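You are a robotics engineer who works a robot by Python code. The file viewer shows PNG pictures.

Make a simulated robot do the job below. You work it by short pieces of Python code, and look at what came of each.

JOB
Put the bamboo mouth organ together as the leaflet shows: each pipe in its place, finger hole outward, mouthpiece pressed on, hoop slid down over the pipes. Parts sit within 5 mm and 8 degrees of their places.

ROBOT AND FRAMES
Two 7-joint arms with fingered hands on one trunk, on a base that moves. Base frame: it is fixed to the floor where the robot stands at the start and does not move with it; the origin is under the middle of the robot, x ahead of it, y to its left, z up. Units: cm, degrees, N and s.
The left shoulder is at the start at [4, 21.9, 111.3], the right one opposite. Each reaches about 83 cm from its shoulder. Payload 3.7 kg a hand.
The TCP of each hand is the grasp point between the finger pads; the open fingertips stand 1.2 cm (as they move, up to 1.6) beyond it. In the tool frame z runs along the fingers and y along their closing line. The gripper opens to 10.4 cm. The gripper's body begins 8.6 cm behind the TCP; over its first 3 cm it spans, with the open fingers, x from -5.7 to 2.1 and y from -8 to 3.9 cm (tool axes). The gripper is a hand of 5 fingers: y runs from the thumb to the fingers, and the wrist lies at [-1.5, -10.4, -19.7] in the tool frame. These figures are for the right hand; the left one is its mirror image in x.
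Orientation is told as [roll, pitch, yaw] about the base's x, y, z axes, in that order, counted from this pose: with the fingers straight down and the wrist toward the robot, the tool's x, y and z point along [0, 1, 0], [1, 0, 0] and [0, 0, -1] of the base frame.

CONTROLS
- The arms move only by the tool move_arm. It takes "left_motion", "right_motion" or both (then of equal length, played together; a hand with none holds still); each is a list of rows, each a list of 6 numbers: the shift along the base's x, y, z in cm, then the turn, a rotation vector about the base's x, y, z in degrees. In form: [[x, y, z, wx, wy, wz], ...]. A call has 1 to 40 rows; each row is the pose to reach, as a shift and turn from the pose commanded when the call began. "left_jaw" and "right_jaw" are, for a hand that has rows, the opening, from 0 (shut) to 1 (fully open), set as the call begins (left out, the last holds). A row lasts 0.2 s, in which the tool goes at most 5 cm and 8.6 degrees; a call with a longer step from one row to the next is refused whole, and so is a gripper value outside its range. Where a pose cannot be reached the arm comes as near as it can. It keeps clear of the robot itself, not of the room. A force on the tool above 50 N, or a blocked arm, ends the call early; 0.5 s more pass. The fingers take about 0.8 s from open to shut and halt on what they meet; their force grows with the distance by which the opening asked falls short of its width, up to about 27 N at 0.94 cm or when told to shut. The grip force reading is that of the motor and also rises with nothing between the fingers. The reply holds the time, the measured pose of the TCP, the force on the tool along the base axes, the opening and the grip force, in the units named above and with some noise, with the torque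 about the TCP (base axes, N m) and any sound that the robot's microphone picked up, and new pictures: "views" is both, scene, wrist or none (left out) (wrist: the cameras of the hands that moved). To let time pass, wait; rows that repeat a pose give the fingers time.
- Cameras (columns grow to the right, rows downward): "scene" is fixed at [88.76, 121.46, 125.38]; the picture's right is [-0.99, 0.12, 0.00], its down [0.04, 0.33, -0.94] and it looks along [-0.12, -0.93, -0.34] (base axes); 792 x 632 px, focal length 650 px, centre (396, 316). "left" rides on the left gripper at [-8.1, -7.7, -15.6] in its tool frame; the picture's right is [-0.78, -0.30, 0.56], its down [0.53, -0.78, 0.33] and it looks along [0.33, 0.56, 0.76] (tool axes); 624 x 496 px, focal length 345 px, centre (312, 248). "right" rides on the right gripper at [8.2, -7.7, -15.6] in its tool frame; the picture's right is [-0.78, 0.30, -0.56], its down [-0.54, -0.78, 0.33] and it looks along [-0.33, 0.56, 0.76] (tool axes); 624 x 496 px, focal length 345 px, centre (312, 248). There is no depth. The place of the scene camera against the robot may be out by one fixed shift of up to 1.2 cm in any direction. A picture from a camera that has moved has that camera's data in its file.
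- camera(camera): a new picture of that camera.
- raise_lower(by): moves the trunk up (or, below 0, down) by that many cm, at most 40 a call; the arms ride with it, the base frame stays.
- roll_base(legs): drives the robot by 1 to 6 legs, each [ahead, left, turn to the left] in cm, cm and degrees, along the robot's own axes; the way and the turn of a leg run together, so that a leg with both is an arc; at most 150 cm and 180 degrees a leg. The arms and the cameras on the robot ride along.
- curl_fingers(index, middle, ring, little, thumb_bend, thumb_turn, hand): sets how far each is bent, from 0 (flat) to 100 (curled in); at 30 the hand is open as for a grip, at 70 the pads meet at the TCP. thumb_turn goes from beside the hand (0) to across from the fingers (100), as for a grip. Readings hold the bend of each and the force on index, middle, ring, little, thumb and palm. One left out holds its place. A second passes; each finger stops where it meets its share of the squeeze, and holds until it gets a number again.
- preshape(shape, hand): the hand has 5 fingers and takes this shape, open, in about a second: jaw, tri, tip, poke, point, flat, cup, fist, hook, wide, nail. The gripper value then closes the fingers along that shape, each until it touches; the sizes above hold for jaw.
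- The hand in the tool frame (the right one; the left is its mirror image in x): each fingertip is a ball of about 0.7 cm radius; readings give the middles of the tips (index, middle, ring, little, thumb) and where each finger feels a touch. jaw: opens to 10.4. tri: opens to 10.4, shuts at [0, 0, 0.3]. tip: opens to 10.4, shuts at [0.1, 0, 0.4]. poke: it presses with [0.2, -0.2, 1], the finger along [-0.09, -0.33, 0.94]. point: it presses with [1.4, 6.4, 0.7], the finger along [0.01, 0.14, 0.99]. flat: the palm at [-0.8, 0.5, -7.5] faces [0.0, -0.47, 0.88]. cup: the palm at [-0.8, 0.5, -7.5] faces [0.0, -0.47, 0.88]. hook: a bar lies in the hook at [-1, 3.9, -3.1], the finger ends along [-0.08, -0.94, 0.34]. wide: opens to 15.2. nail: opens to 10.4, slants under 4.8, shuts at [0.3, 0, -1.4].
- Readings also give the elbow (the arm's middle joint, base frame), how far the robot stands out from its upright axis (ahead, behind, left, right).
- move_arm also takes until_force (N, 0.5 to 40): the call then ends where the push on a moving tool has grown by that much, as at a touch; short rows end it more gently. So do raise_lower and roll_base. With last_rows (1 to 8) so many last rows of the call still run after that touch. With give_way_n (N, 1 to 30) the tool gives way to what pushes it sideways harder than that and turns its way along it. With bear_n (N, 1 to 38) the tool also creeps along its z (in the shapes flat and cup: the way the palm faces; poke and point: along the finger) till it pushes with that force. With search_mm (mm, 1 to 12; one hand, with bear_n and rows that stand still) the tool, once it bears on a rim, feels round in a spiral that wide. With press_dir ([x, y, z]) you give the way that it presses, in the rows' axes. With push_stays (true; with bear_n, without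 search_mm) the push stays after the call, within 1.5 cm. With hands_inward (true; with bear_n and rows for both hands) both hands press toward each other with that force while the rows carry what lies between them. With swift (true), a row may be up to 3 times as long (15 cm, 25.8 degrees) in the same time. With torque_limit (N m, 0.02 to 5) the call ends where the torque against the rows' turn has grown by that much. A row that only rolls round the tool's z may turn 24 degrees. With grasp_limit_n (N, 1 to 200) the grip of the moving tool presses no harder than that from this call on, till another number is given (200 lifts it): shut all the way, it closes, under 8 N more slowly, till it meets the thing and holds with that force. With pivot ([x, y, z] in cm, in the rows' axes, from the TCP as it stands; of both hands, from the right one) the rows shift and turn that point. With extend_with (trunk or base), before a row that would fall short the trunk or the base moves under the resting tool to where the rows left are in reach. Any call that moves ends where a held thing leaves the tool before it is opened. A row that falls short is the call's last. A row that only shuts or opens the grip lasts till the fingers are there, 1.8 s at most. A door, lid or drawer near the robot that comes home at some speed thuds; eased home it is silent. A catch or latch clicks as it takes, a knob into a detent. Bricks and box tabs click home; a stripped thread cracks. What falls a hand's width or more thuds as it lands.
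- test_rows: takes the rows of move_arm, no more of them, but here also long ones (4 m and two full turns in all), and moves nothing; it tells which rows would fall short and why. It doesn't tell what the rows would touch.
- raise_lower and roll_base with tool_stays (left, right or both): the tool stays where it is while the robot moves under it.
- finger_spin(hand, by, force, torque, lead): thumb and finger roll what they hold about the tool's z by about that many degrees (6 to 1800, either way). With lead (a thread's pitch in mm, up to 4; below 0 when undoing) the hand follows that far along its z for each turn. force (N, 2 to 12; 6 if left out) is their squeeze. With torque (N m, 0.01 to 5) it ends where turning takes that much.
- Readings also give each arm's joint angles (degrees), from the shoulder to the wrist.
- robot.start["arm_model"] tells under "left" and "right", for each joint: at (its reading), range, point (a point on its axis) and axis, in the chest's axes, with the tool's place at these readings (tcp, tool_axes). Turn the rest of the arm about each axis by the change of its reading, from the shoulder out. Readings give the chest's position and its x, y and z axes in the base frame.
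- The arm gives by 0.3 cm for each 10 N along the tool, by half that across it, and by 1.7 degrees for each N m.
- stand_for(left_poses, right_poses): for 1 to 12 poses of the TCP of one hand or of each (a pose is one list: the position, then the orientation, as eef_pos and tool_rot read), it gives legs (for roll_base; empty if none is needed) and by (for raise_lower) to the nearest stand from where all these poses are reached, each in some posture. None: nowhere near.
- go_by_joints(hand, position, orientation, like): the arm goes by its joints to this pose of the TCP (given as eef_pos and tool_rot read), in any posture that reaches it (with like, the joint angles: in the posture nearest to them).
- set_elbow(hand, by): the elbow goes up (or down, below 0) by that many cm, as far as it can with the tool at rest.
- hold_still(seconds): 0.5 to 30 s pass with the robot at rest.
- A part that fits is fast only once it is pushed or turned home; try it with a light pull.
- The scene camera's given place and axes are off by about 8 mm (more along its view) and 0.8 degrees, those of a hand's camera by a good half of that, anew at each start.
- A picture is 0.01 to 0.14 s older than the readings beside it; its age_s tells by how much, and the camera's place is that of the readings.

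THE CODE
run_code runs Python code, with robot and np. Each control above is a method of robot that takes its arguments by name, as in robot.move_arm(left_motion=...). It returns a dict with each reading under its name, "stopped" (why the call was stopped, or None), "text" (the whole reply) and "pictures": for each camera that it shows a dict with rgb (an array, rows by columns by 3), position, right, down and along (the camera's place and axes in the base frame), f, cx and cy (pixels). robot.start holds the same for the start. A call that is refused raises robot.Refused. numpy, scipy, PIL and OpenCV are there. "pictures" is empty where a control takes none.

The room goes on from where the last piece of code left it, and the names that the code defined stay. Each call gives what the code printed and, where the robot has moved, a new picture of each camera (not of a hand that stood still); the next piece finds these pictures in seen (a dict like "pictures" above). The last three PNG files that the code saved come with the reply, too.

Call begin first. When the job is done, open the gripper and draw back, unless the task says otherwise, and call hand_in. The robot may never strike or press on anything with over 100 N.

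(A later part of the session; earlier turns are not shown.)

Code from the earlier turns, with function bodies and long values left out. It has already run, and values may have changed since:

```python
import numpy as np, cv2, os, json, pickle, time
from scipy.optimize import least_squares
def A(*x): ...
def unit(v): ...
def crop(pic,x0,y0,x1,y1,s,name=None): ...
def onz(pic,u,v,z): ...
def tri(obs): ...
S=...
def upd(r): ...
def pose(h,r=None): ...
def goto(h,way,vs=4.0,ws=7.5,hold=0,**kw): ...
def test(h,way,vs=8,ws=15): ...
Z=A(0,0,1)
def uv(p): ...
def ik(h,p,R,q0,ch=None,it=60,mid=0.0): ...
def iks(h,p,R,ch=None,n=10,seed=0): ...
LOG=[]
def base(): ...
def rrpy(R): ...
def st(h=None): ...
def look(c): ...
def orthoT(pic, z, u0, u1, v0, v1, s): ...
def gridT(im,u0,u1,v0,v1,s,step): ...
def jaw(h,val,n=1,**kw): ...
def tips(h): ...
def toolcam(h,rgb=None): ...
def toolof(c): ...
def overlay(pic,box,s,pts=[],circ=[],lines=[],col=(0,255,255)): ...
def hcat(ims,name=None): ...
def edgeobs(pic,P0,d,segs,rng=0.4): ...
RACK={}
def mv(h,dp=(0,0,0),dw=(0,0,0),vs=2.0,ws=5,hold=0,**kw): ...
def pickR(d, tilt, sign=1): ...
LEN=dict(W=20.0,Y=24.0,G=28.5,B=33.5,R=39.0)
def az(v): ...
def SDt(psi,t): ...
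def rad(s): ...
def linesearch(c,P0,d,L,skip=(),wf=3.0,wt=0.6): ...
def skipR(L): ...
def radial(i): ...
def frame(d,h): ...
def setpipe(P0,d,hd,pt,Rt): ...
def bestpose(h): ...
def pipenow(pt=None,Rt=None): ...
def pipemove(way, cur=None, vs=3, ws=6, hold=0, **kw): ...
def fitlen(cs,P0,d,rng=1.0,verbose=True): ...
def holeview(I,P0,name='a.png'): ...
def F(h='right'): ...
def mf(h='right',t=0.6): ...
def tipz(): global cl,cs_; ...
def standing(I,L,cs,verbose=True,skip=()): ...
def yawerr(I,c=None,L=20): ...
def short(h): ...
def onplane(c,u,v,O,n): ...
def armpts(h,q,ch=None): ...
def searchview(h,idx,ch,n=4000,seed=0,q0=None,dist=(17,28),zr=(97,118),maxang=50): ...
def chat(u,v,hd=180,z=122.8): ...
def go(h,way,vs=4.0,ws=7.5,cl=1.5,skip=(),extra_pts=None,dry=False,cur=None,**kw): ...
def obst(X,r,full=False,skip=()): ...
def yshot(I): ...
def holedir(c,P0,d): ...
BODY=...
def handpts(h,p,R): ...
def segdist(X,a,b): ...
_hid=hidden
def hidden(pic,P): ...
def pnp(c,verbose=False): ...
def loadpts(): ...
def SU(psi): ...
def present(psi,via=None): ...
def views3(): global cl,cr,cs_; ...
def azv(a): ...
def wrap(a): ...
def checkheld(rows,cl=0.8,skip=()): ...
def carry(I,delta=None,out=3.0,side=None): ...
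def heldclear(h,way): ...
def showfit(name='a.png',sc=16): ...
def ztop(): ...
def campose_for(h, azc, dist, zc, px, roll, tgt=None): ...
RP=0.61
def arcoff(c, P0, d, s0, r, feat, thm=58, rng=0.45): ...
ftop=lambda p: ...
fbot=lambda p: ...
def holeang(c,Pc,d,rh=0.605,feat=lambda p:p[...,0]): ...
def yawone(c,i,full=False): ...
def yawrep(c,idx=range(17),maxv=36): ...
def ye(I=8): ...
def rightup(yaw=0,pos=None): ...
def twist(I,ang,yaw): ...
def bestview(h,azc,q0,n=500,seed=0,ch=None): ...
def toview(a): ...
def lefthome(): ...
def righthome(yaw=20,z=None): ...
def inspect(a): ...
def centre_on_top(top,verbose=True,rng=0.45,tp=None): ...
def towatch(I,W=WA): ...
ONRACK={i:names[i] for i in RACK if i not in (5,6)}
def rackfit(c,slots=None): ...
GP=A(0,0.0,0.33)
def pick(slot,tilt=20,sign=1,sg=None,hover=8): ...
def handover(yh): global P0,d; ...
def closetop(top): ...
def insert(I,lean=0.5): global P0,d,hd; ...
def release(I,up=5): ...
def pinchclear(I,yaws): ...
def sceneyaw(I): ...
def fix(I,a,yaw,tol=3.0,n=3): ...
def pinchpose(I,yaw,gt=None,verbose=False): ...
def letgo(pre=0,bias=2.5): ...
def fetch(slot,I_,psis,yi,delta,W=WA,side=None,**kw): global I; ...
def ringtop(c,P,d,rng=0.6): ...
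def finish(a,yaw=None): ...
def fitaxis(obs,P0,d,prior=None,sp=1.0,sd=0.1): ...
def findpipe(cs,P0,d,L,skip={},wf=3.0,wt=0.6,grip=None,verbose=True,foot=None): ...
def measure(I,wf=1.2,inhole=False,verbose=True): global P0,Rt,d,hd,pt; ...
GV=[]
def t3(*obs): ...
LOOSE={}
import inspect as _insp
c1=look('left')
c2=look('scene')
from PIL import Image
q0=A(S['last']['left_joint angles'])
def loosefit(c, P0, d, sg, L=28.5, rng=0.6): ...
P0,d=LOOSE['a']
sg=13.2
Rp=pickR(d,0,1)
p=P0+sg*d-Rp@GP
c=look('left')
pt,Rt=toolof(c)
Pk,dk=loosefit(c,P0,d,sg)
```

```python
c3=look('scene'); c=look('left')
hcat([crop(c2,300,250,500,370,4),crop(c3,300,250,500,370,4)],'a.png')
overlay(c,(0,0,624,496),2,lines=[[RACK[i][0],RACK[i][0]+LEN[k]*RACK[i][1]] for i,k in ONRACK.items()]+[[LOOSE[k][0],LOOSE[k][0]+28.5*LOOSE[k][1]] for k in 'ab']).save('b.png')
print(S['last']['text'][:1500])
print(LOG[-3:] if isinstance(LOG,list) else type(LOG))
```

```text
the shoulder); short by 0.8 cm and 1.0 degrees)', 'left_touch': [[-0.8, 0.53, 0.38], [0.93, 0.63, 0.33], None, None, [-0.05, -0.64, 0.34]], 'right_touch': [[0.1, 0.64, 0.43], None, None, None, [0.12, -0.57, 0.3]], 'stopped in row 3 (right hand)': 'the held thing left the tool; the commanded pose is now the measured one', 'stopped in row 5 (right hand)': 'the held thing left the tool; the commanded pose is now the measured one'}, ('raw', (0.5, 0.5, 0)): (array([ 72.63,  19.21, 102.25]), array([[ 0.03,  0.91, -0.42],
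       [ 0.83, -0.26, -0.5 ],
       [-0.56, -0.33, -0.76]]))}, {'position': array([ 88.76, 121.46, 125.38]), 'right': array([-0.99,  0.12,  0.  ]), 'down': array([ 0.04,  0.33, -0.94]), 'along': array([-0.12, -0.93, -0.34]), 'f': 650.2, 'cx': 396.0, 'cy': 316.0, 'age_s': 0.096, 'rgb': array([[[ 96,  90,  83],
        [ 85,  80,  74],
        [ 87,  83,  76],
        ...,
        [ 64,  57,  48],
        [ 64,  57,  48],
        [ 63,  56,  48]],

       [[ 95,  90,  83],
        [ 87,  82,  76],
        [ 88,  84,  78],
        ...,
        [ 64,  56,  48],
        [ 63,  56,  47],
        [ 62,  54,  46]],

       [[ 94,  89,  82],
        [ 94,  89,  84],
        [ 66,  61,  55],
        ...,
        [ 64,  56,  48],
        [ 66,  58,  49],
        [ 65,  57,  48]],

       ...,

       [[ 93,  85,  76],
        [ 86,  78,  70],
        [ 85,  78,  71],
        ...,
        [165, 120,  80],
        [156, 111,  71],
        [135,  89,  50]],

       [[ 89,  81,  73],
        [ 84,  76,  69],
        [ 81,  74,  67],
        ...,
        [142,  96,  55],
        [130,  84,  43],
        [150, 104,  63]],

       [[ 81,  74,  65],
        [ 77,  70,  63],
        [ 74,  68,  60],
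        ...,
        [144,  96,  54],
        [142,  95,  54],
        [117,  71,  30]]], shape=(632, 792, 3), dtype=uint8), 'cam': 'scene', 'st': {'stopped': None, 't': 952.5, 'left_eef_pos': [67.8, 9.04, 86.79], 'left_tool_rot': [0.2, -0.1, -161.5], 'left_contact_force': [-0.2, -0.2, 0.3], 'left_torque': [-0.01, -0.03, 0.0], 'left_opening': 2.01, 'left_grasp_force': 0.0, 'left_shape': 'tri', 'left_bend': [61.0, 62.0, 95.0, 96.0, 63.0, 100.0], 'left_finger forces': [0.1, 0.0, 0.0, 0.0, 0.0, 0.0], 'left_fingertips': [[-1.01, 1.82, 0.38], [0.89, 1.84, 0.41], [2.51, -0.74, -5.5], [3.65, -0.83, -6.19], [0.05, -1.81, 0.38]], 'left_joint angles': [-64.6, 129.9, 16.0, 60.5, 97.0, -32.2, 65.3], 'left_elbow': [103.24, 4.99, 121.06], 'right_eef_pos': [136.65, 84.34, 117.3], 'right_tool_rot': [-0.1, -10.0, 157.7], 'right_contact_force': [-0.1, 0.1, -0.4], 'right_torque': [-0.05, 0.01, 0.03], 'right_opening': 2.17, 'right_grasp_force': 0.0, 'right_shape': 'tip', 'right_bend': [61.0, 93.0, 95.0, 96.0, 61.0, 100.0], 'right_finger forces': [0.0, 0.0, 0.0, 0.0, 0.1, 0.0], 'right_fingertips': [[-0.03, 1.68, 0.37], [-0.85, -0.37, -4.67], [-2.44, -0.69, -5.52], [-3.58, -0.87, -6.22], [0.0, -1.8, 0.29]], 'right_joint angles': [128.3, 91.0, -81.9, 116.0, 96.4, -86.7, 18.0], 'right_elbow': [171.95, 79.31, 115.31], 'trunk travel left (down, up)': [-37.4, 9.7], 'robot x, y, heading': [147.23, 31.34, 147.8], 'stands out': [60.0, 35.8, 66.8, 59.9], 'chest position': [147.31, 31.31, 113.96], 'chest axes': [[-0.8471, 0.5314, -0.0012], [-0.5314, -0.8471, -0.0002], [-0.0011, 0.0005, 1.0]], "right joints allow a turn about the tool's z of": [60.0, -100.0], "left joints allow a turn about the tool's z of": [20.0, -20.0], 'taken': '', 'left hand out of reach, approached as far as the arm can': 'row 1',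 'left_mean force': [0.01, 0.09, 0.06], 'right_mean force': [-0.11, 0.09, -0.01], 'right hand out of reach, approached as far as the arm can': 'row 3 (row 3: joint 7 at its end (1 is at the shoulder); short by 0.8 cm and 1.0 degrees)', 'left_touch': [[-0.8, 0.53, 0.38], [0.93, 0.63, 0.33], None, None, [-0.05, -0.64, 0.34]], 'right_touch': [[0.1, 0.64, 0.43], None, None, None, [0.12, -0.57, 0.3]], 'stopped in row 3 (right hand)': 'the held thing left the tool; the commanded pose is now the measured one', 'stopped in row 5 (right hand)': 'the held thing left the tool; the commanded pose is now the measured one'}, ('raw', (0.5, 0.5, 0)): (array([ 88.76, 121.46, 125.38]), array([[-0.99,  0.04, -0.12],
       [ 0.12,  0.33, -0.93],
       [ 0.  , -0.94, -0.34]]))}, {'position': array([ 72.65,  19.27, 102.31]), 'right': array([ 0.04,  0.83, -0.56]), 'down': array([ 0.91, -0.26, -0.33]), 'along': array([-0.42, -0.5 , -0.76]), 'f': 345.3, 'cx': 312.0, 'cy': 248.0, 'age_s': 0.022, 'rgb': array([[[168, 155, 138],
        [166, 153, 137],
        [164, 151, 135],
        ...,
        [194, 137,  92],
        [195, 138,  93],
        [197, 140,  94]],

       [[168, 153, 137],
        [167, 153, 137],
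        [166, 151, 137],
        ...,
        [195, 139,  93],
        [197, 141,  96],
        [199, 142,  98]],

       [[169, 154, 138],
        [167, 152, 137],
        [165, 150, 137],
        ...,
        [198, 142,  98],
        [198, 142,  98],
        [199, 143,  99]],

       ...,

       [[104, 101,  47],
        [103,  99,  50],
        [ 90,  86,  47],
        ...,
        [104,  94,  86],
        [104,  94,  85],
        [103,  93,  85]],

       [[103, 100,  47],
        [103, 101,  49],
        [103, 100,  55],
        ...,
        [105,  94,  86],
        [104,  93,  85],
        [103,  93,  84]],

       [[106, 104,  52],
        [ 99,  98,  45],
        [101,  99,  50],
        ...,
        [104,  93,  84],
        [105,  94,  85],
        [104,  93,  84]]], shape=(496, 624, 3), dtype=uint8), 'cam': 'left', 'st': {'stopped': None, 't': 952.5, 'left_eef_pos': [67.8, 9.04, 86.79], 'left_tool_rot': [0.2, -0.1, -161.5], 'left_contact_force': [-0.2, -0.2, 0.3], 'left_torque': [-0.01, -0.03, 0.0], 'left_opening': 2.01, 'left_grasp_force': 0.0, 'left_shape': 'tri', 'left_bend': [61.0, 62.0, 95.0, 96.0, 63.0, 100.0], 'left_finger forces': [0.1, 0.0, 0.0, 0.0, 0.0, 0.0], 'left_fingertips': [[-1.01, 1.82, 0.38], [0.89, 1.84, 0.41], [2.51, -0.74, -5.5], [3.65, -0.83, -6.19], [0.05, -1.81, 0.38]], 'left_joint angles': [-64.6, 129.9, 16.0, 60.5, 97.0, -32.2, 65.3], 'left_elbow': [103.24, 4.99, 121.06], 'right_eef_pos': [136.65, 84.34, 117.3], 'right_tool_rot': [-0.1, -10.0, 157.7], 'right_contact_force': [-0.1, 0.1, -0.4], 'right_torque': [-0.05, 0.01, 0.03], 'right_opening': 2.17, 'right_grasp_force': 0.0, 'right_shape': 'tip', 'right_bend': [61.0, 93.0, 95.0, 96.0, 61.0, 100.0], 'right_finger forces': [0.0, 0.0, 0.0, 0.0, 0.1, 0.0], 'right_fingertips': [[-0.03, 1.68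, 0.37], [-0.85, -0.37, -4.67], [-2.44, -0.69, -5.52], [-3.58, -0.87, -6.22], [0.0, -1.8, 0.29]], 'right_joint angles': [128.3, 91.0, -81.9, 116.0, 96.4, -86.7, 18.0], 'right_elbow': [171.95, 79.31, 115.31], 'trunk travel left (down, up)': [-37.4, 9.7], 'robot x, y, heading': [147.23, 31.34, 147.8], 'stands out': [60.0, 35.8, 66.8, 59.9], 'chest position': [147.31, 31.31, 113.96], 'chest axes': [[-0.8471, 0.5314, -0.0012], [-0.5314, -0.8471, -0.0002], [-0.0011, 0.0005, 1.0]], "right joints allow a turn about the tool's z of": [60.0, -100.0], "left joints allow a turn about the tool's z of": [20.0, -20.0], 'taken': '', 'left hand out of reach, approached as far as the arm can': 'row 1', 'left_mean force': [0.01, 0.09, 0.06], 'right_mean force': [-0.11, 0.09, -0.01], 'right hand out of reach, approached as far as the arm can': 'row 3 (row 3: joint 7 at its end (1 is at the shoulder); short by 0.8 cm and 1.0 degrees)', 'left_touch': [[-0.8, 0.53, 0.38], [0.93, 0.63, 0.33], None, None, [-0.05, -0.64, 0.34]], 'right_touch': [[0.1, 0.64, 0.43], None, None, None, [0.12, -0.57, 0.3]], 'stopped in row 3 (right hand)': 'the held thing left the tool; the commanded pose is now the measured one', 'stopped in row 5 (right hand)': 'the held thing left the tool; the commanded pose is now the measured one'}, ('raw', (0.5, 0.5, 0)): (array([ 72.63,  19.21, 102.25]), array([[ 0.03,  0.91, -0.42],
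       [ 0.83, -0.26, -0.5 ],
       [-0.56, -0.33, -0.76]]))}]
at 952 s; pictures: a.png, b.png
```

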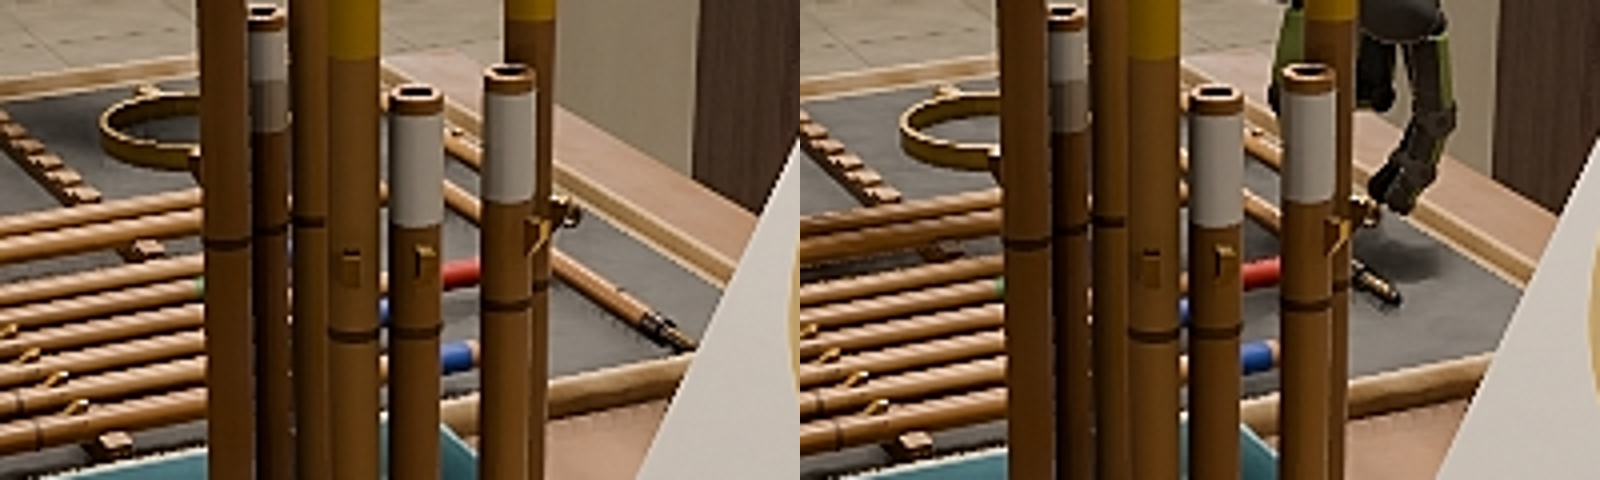

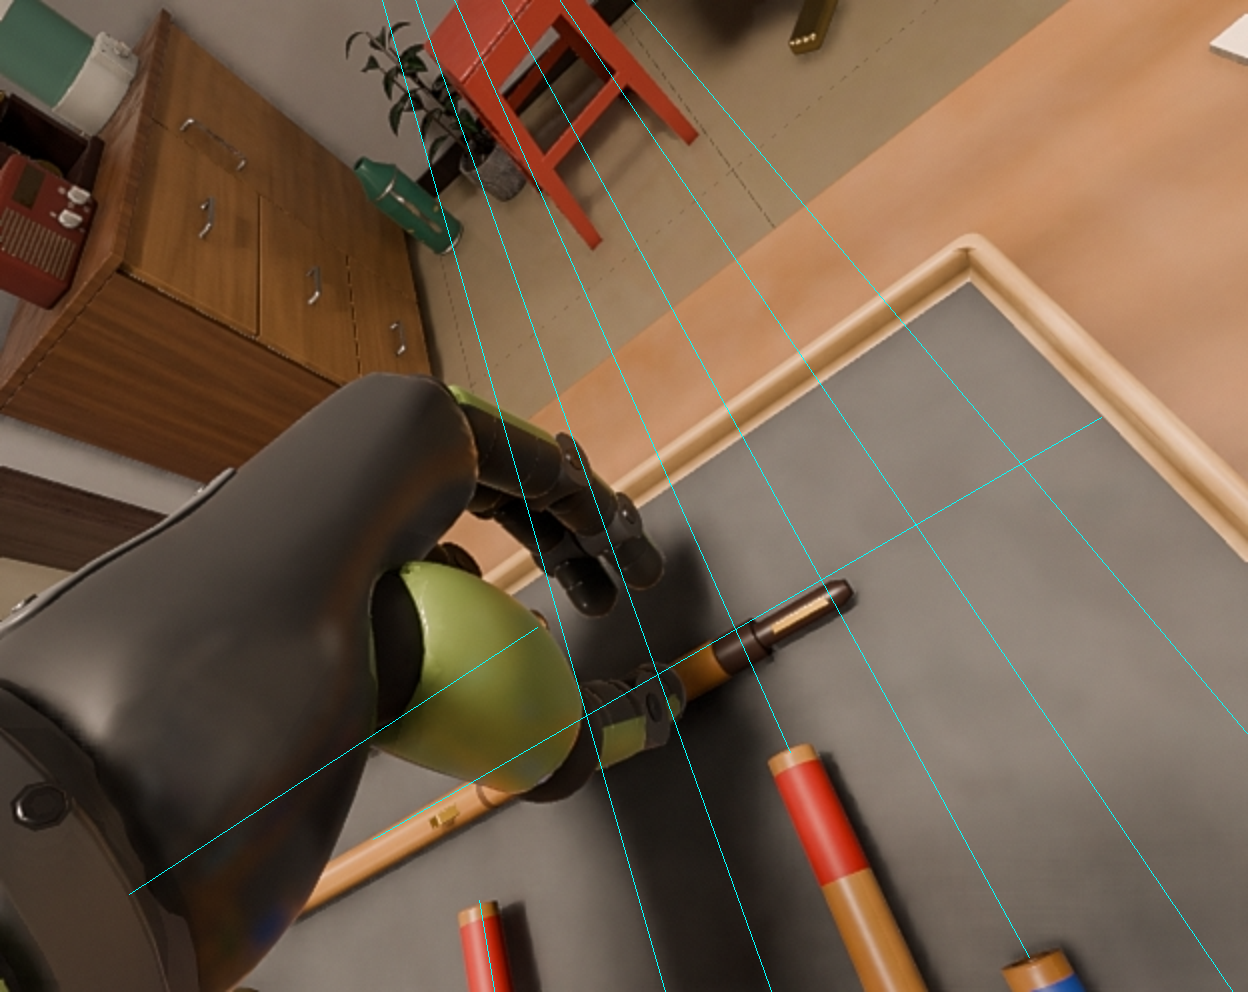

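```python
tipn=onz(c,(851/2,590/2),83.15) if True else None
print(uv(tipn))
P0,d=loosefit(c,tipn,LOOSE['a'][1],12.2); print(uv(P0),uv(d)); LOOSE['a']=(P0,d)
sg=12.2; Rp=pickR(d,0,1); p=P0+sg*d-Rp@GP
go('left',[(p+Z*3.5,Rp)],vs=1.5,cl=-0.5,hold=1) if False else go('left',[(p+Z*3.5,Rp)],vs=1.5,cl=-0.5)
c=look('left'); pt,Rt=toolof(c); Pk,dk=loosefit(c,P0,d,sg); print(uv(Pk),uv(dk),'off',Rt.T@(Pk+sg*dk-pt)-GP, 'tool',uv(pt),rrpy(Rt)); st('left')
overlay(c,(0,0,624,496),2,lines=[[Pk,Pk+28.5*dk]]).save('a.png')
```

```text
Traceback (most recent call last):
  File "code105", line 2, in <module>
    tipn=onz(c,(851/2,590/2),83.15) if True else None
         ~~~^^^^^^^^^^^^^^^^^^^^^^^
TypeError: onz() missing 1 required positional argument: 'z'
at 952 s; pictures: none, as the robot has not moved
```

```python
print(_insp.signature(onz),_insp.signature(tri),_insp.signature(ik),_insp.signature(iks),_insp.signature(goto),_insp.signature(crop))
tipn=onz(c,851/2,590/2,83.15)
print(uv(tipn))
P0,d=loosefit(c,tipn,LOOSE['a'][1],12.2); print(uv(P0),uv(d)); LOOSE['a']=(P0,d)
sg=12.2; Rp=pickR(d,0,1); p=P0+sg*d-Rp@GP
go('left',[(p+Z*3.5,Rp)],vs=1.5,cl=-0.5)
c=look('left'); pt,Rt=toolof(c); Pk,dk=loosefit(c,P0,d,sg); print(uv(Pk),uv(dk),'off',Rt.T@(Pk+sg*dk-pt)-GP, 'tool',uv(pt),rrpy(Rt)); st('left')
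overlay(c,(0,0,624,496),2,lines=[[Pk,Pk+28.5*dk]]).save('a.png')
```

```text
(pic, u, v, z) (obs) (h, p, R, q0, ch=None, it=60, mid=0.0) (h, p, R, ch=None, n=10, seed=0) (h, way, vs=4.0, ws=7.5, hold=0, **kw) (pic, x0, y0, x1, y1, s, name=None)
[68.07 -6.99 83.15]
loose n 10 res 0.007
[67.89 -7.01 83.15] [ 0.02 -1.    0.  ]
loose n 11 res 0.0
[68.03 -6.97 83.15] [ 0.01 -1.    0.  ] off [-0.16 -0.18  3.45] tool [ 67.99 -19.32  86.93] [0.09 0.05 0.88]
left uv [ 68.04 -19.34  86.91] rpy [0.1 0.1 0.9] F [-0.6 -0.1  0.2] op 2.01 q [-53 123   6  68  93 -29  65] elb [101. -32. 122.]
at 954 s; pictures: scene, left, a.png
```

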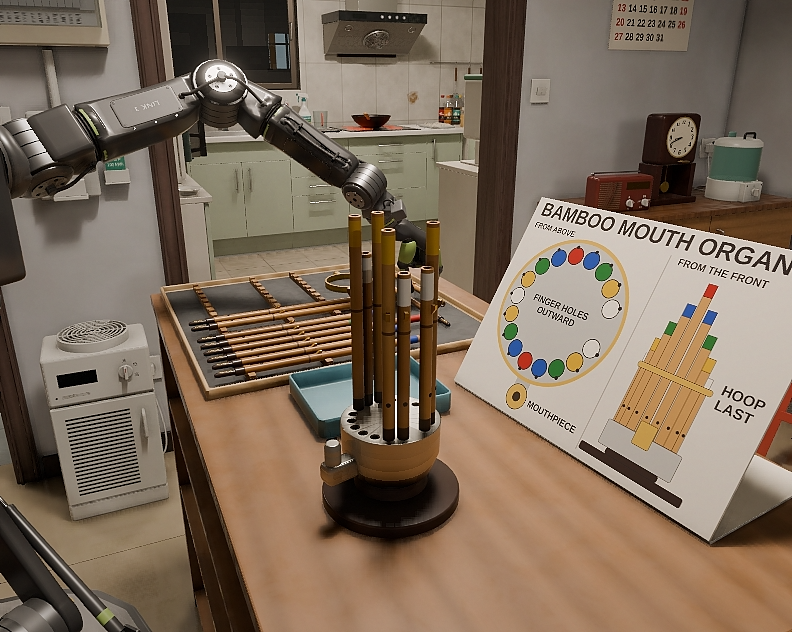

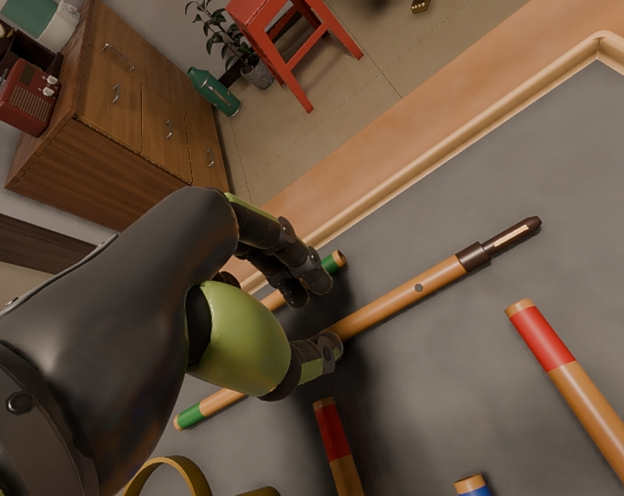

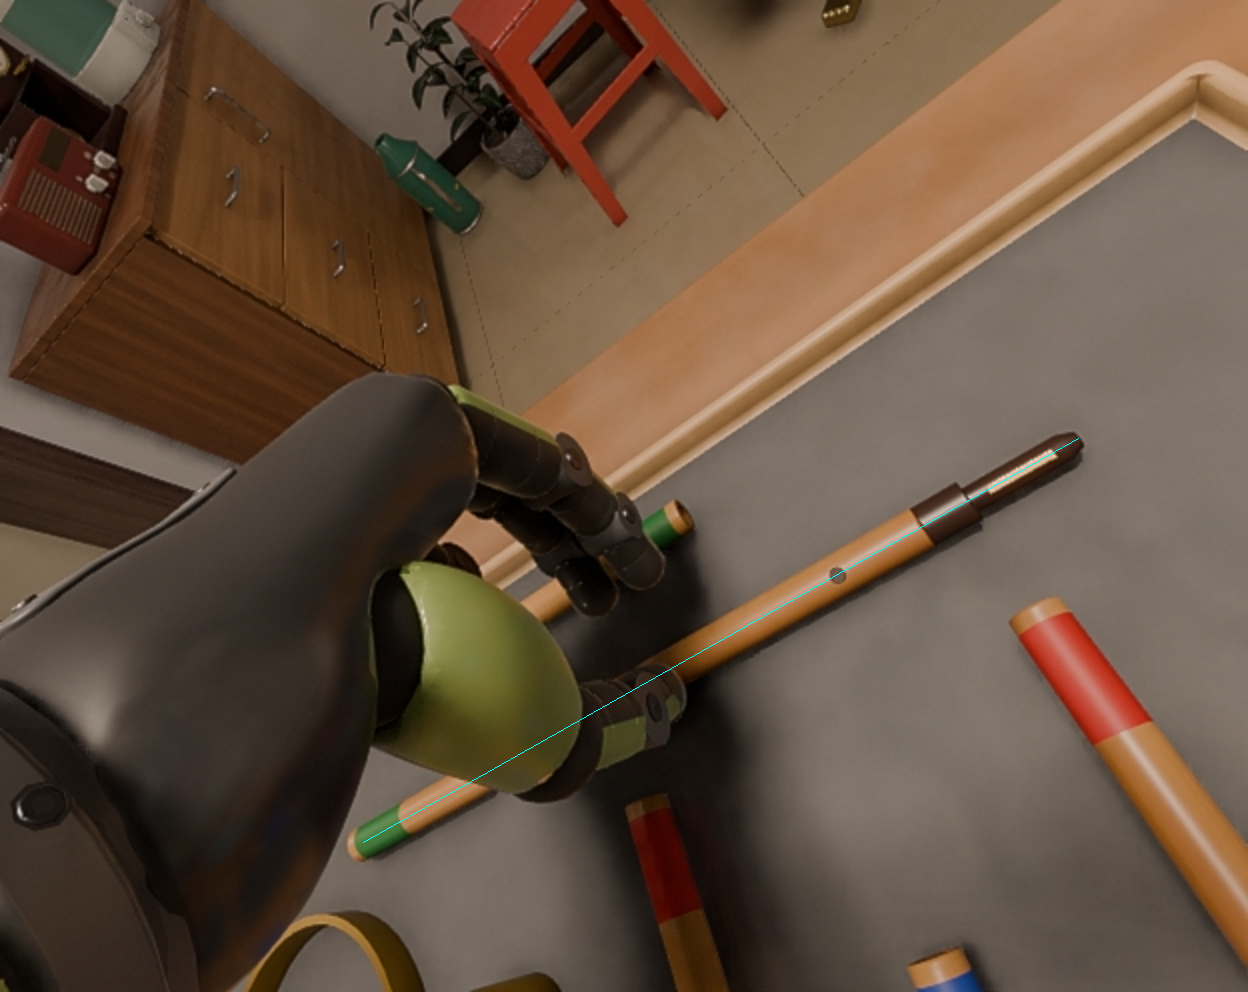

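```python
e=Rt.T@(Pk+sg*dk-pt)-GP
jaw('left',0.26); jaw('left',0.17)
mv('left',Rt@A(e[0],e[1],2.0),vs=0.8,until_force=3)
r=mv('left',Rt@A(0,0,1.7),vs=0.2,until_force=1.5,hold=1)
c=look('left'); pt,Rt=toolof(c); Pk,dk=loosefit(c,Pk,dk,sg); print(uv(Pk),uv(dk),'off',Rt.T@(Pk+sg*dk-pt)-GP, 'tool',uv(pt),rrpy(Rt)); st('left'); tips('left')
overlay(c,(150,150,600,496),2.5,lines=[[Pk,Pk+28.5*dk]]).save('a.png')
```

```text
STOPPED stopped in row 8 (left hand): the force on the tool changed by as much as was asked; the commanded pose now lies on the row's line, as far along as the tool got
loose n 7 res 0.0
[68.08 -6.92 83.15] [ 0.01 -1.    0.  ] off [ 0.   -0.01  0.31] tool [ 68.23 -19.12  83.79] [0.07 0.06 0.95]
left uv [ 68.28 -19.16  83.72] rpy [0.1 0.1 0.9] F [-0.8 -0.5  0.7] op 1.65 q [-59 124   7  67  91 -26  69] elb [100. -32. 121.]
left tri op 1.65 gf 0.0 bend [63.0, 63.0, 95.0, 96.0, 64.0, 100.0] ff [0.0, 0.1, 0.1, 0.0, 0.5, 0.1] 
   tips [[-0.84, 1.55, 0.41], [0.86, 1.61, 0.42], [2.51, -0.74, -5.5], [3.68, -0.82, -6.2], [0.05, -1.68, 0.28]]
at 959 s; pictures: scene, left, a.png
```

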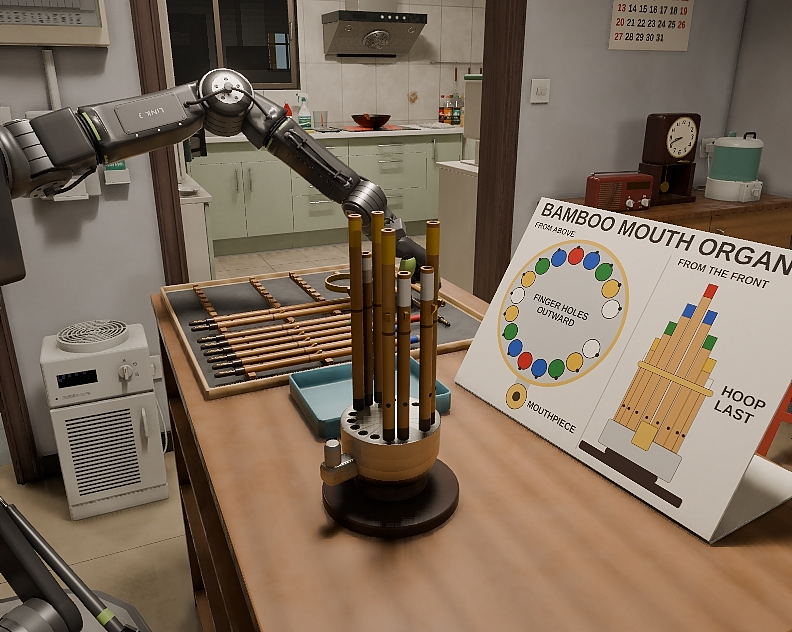

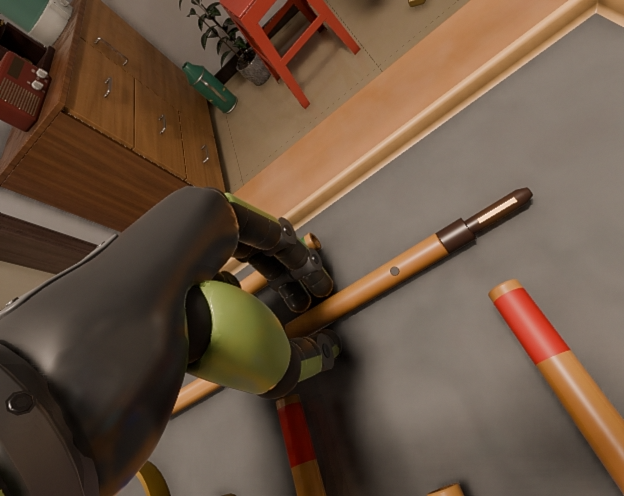

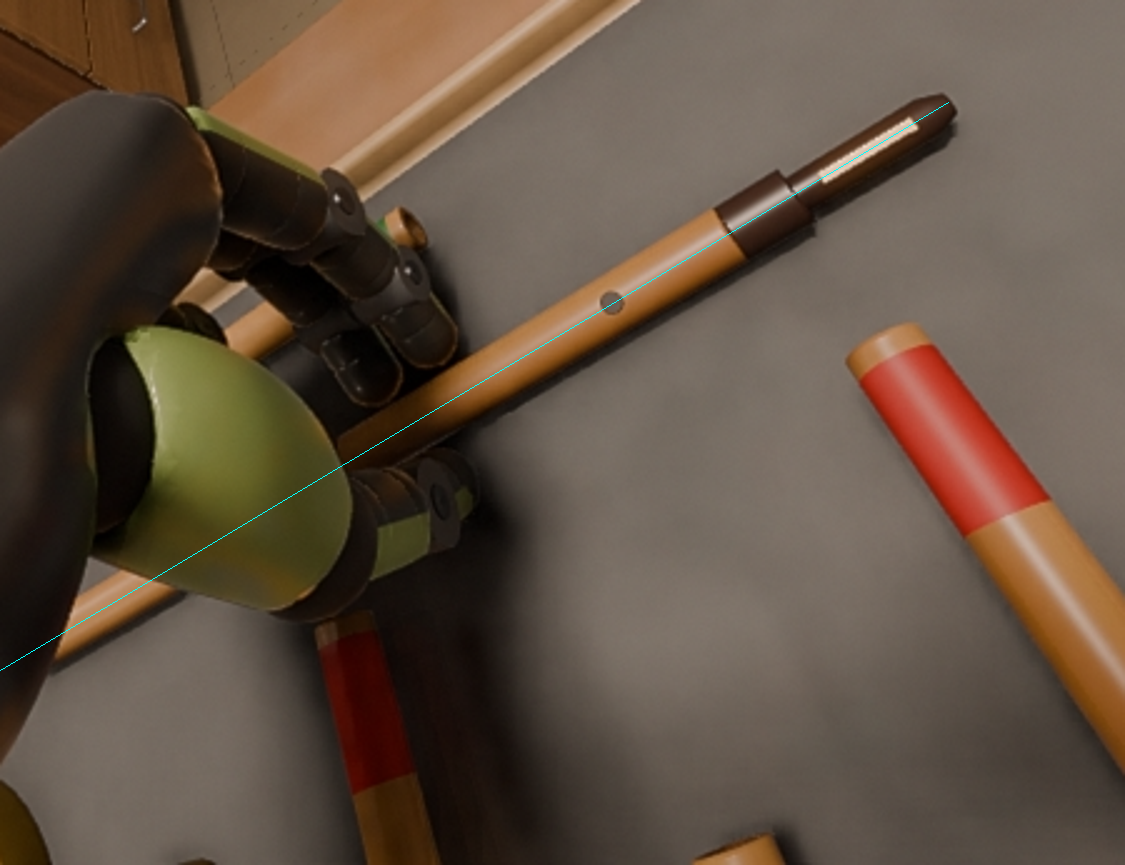

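```python
jaw('left',0,n=3,grasp_limit_n=9); print(short('left'),S['last'].get('left_touch')); st('left')
f=S['last']['left_finger forces']
if min(f[0],f[1])>2 and f[4]>5:
    mv('left',Z*1.2,vs=0.3,hold=2); print(short('left'),S['last'].get('left_touch')); st('left')
c=look('left'); pt,Rt=toolof(c)
gp=pt+Rt@A(0,0,0.6); overlay(c,(150,150,600,496),2.5,lines=[[gp-sg*Rt[:,0],gp+(28.5-sg)*Rt[:,0]]]).save('a.png')
```

```text
op 0.49 gf 9.0 ff [4.2, 5.9, 10.7] [[-0.88, 0.99, 0.4], [0.94, 1.02, 0.4], [0.04, -1.22, 0.29]] [[-0.93, 0.53, 0.52], [0.94, 0.44, 0.52], None, None, [-0.04, -0.73, 0.51]]
left uv [ 68.24 -19.11  83.77] rpy [0.1 0.1 0.9] F [0.4 0.1 1.5] op 0.49 q [-59 124   7  67  91 -26  69] elb [100. -31. 121.]
STOPPED stopped in row 5 (left hand): the held thing left the tool; the commanded pose is now the measured one
op 0.00 gf 7.8 ff [0.0, 3.1, 0.0] [[-0.87, 0.59, 0.45], [0.86, 0.38, 0.4], [0.02, -0.64, 0.44]] [None, [0.9, 0.08, 0.81], None, None, None]
left uv [ 67.95 -19.36  84.96] rpy [0.1 0.  0.9] F [ 0.3 -1.2  1.7] op 0.0 q [-57 123   7  67  92 -27  67] elb [100. -31. 121.]
at 962 s; pictures: scene, left, a.png
```

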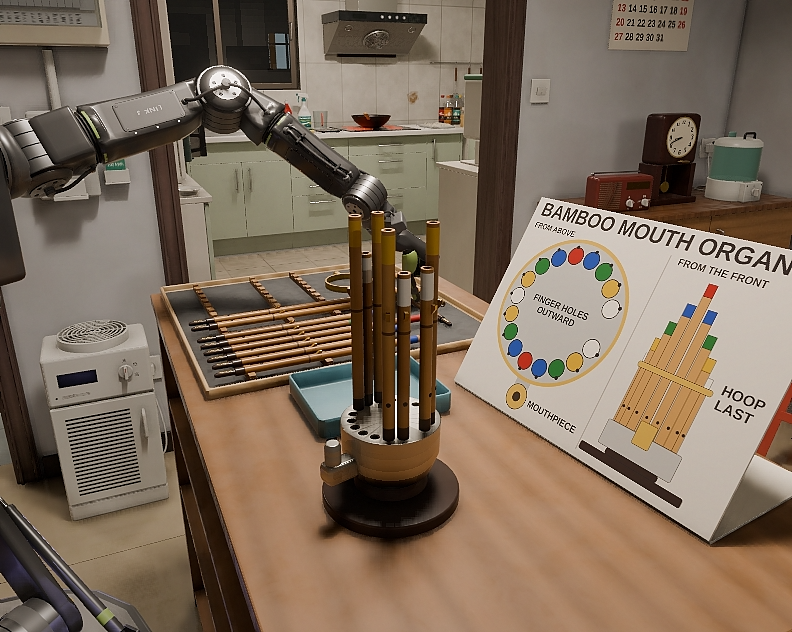

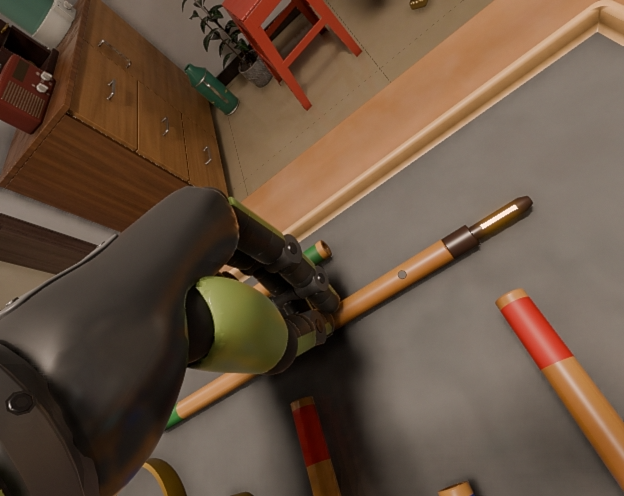

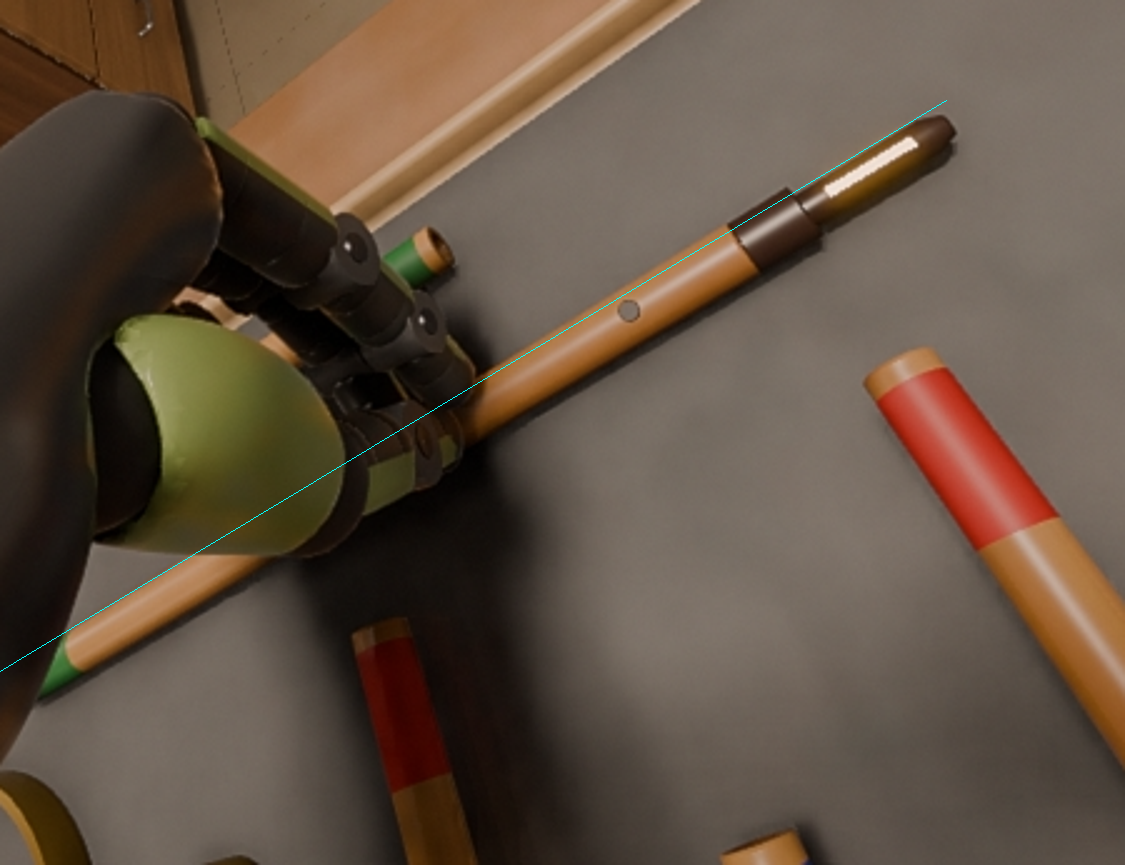

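```python
jaw('left',0.26); mv('left',Z*0.6,vs=0.5); jaw('left',0.17)
c=look('left'); pt,Rt=toolof(c); Pk,dk=loosefit(c,Pk,dk,sg); e=Rt.T@(Pk+sg*dk-pt)-GP; print(uv(Pk),uv(dk),'off',e)
mv('left',Rt@A(e[0],e[1],0),hold=1)
mv('left',Rt@A(0,0,e[2]-0.6),vs=0.4,until_force=3,hold=1)
for k in range(7):
    mv('left',-Z*0.12,hold=3); r=S['last']; p=pose('left')[0]
    print(np.round(uv(p),2),mf(),r['left_finger forces'],[r['left_fingertips'][i] for i in (0,1,4)],r.get('left_touch'))
    if r['left_mean force'][2]>5: break
c=look('left'); pt,Rt=toolof(c); Pk,dk=loosefit(c,Pk,dk,sg); e=Rt.T@(Pk+sg*dk-pt)-GP; print(uv(Pk),uv(dk),'off',e)
```

```text
loose n 11 res 0.0
[67.86 -6.94 83.15] [ 0.03 -1.    0.  ] off [-0.03 -0.12  1.89]
[ 68.13 -19.19  84.05] [0.08 0.52 0.1 ] [0.0, 0.0, 0.0, 0.0, 0.1, 0.0] [[-0.9, 1.61, 0.36], [0.88, 1.56, 0.3], [0.01, -1.68, 0.25]] [None, [0.9, 0.08, 0.81], None, None, None]
[ 68.14 -19.13  84.03] [-0.04 -0.2  -0.31] [0.0, 0.0, 0.1, 0.0, 0.0, 0.0] [[-0.9, 1.61, 0.36], [0.88, 1.56, 0.3], [0.01, -1.68, 0.25]] [None, [0.9, 0.08, 0.81], None, None, None]
[ 68.15 -19.09  83.94] [-0.21 -0.03 -0.08] [0.0, 0.1, 0.0, 0.1, 0.0, 0.0] [[-0.9, 1.61, 0.36], [0.88, 1.56, 0.3], [0.01, -1.68, 0.25]] [None, [0.9, 0.08, 0.81], None, None, None]
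[ 68.15 -19.08  83.94] [ 0.33 -0.05 -0.18] [0.0, 0.0, 0.0, 0.0, 0.0, 0.0] [[-0.9, 1.61, 0.36], [0.88, 1.56, 0.3], [0.01, -1.68, 0.25]] [None, [0.9, 0.08, 0.81], None, None, None]
[ 68.12 -19.23  83.88] [-0.09 -0.01  0.24] [1.6, 0.0, 0.0, 0.0, 0.1, 0.0] [[-0.93, 1.48, 0.41], [0.88, 1.56, 0.3], [0.07, -1.73, 0.19]] [[-0.91, 1.62, 1.15], None, None, None, None]
[ 68.18 -19.22  83.9 ] [-0.03 -0.11  0.  ] [0.0, 0.1, 0.0, 0.0, 3.9, 0.1] [[-0.95, 1.67, 0.39], [0.88, 1.56, 0.3], [-0.01, -1.65, 0.28]] [None, None, None, None, [-0.34, -1.91, 1.24]]
[ 68.26 -19.22  83.8 ] [-0.24  0.2   0.2 ] [0.0, 0.0, 0.0, 0.0, 6.2, 0.0] [[-0.86, 1.65, 0.29], [0.86, 1.53, 0.41], [-0.01, -1.65, 0.28]] [None, None, None, None, [-0.44, -1.91, 1.2]]
loose n 8 res 0.0
[67.93 -7.03 83.15] [ 0.03 -1.    0.  ] off [-0.    0.    0.26]
at 979 s; pictures: scene, left
```

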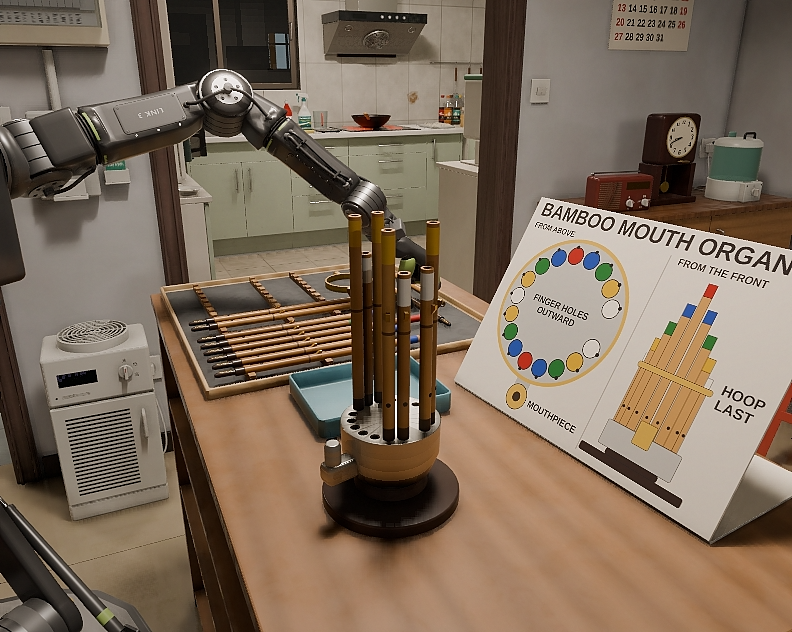

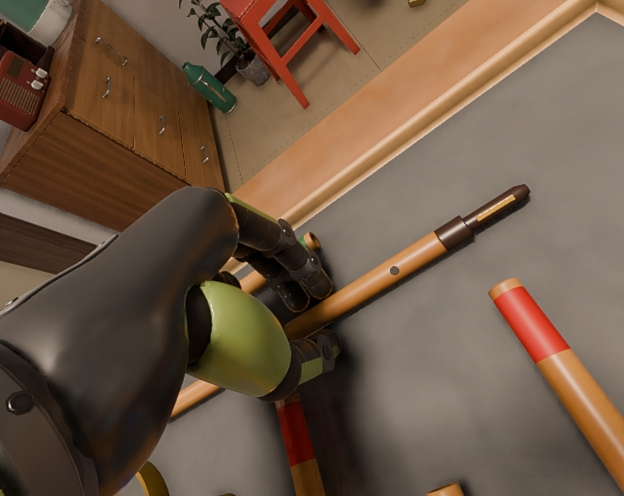

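```python
mv('left',Z*7,vs=1.5)
upd(robot.preshape(shape='nail',hand='left')); tips('left')
for o in (0.45,0.3,0.22,0.12,0.0):
    jaw('left',o,grasp_limit_n=5); print(o,short('left'))
jaw('left',0.3); jaw('left',0.22); tips('left')
```

```text
left nail op 9.46 gf 0.1 bend [32.0, 91.0, 95.0, 96.0, 34.0, 98.0] ff [0.0, 0.1, 0.1, 0.1, 0.1, 0.0] 
   tips [[-0.15, 5.47, 0.27], [0.9, -0.38, -4.35], [2.56, -0.65, -5.6], [3.63, -0.84, -6.15], [-0.01, -5.67, 0.2]]
0.45 op 4.77 gf 0.1 ff [0.0, 0.0] [[-0.1, 3.01, -1.41], [-0.15, -3.07, -1.45]]
0.3 op 3.15 gf 0.0 ff [0.1, 0.0] [[-0.2, 2.26, -1.46], [-0.17, -2.42, -1.52]]
0.22 op 2.30 gf 0.1 ff [0.0, 0.0] [[-0.22, 1.81, -1.38], [-0.2, -1.88, -1.54]]
0.12 op 1.22 gf 0.1 ff [0.0, 0.1] [[-0.32, 1.21, -1.38], [-0.18, -1.43, -1.48]]
0.0 op 0.02 gf 5.2 ff [0.0, 0.1] [[-0.39, 0.36, -1.37], [-0.19, -0.7, -1.56]]
left nail op 2.34 gf 0.0 bend [72.0, 93.0, 95.0, 96.0, 50.0, 100.0] ff [0.0, 0.0, 0.0, 0.1, 0.1, 0.0] 
   tips [[-0.25, 1.84, -1.41], [0.92, -0.44, -4.77], [2.42, -0.72, -5.58], [3.6, -0.79, -6.18], [-0.12, -1.9, -1.54]]
at 992 s; pictures: scene, left
```

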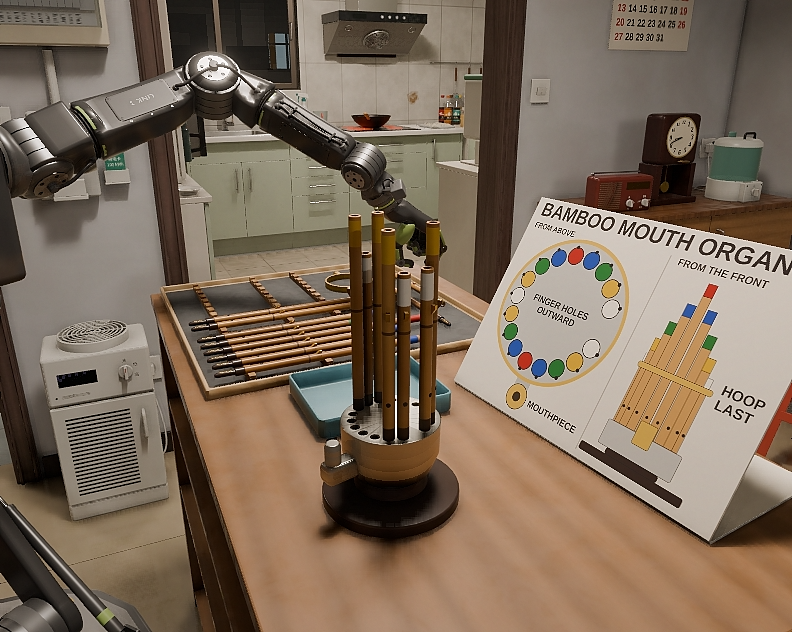

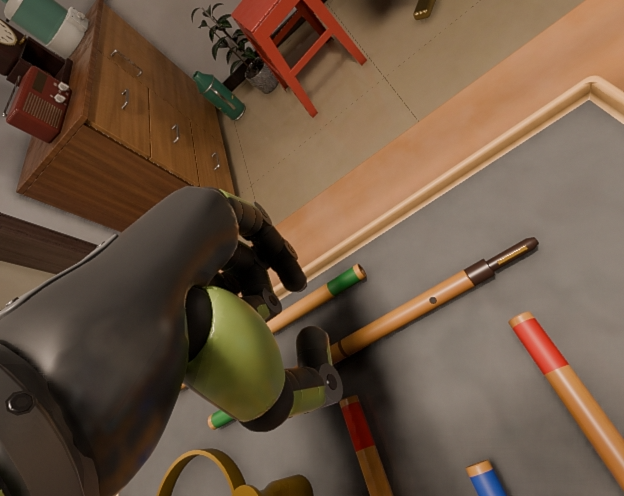

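```python
c=look('left'); pt,Rt=toolof(c); tc=toolcam(c) if False else None
def intool(c,x,y,xt):
    pt,Rt=toolof(c); o=Rt.T@(c['position']-pt); r=Rt.T@(onz(c,x,y,0)-c['position']); return o+r*(xt-o[0])/r[0]
print('thumb joint',intool(c,330,381,-1.0),'thumb tip',intool(c,312,343,-0.15),'index tip',intool(c,294,280,-0.25))
crop(c,180,170,380,440,4).save('a.png')
print({k:(uv(v[0]).round(2),uv(v[1]).round(3)) for k,v in RACK.items() if k in (0,4,8,16)})
ims=[gridT(orthoT(g,83.9,60,114,-52,3,14),60,114,-52,3,14,5) for g in GV[:2]]
hcat(ims,'b.png')
```

```text
thumb joint [-1.   -4.28 -2.43] thumb tip [-0.15 -1.98 -1.39] index tip [-0.25  1.76 -1.32]
{0: (array([110.5 , -47.63,  84.2 ]), array([-1.  , -0.01, -0.  ])), 4: (array([110.5 , -35.88,  84.2 ]), array([-1.  , -0.01, -0.  ])), 8: (array([110.5 , -24.28,  84.2 ]), array([-1.  , -0.01, -0.  ])), 16: (array([110.5 ,  -1.08,  84.2 ]), array([-1.  , -0.01, -0.  ]))}
at 992 s; pictures: a.png, b.png
```

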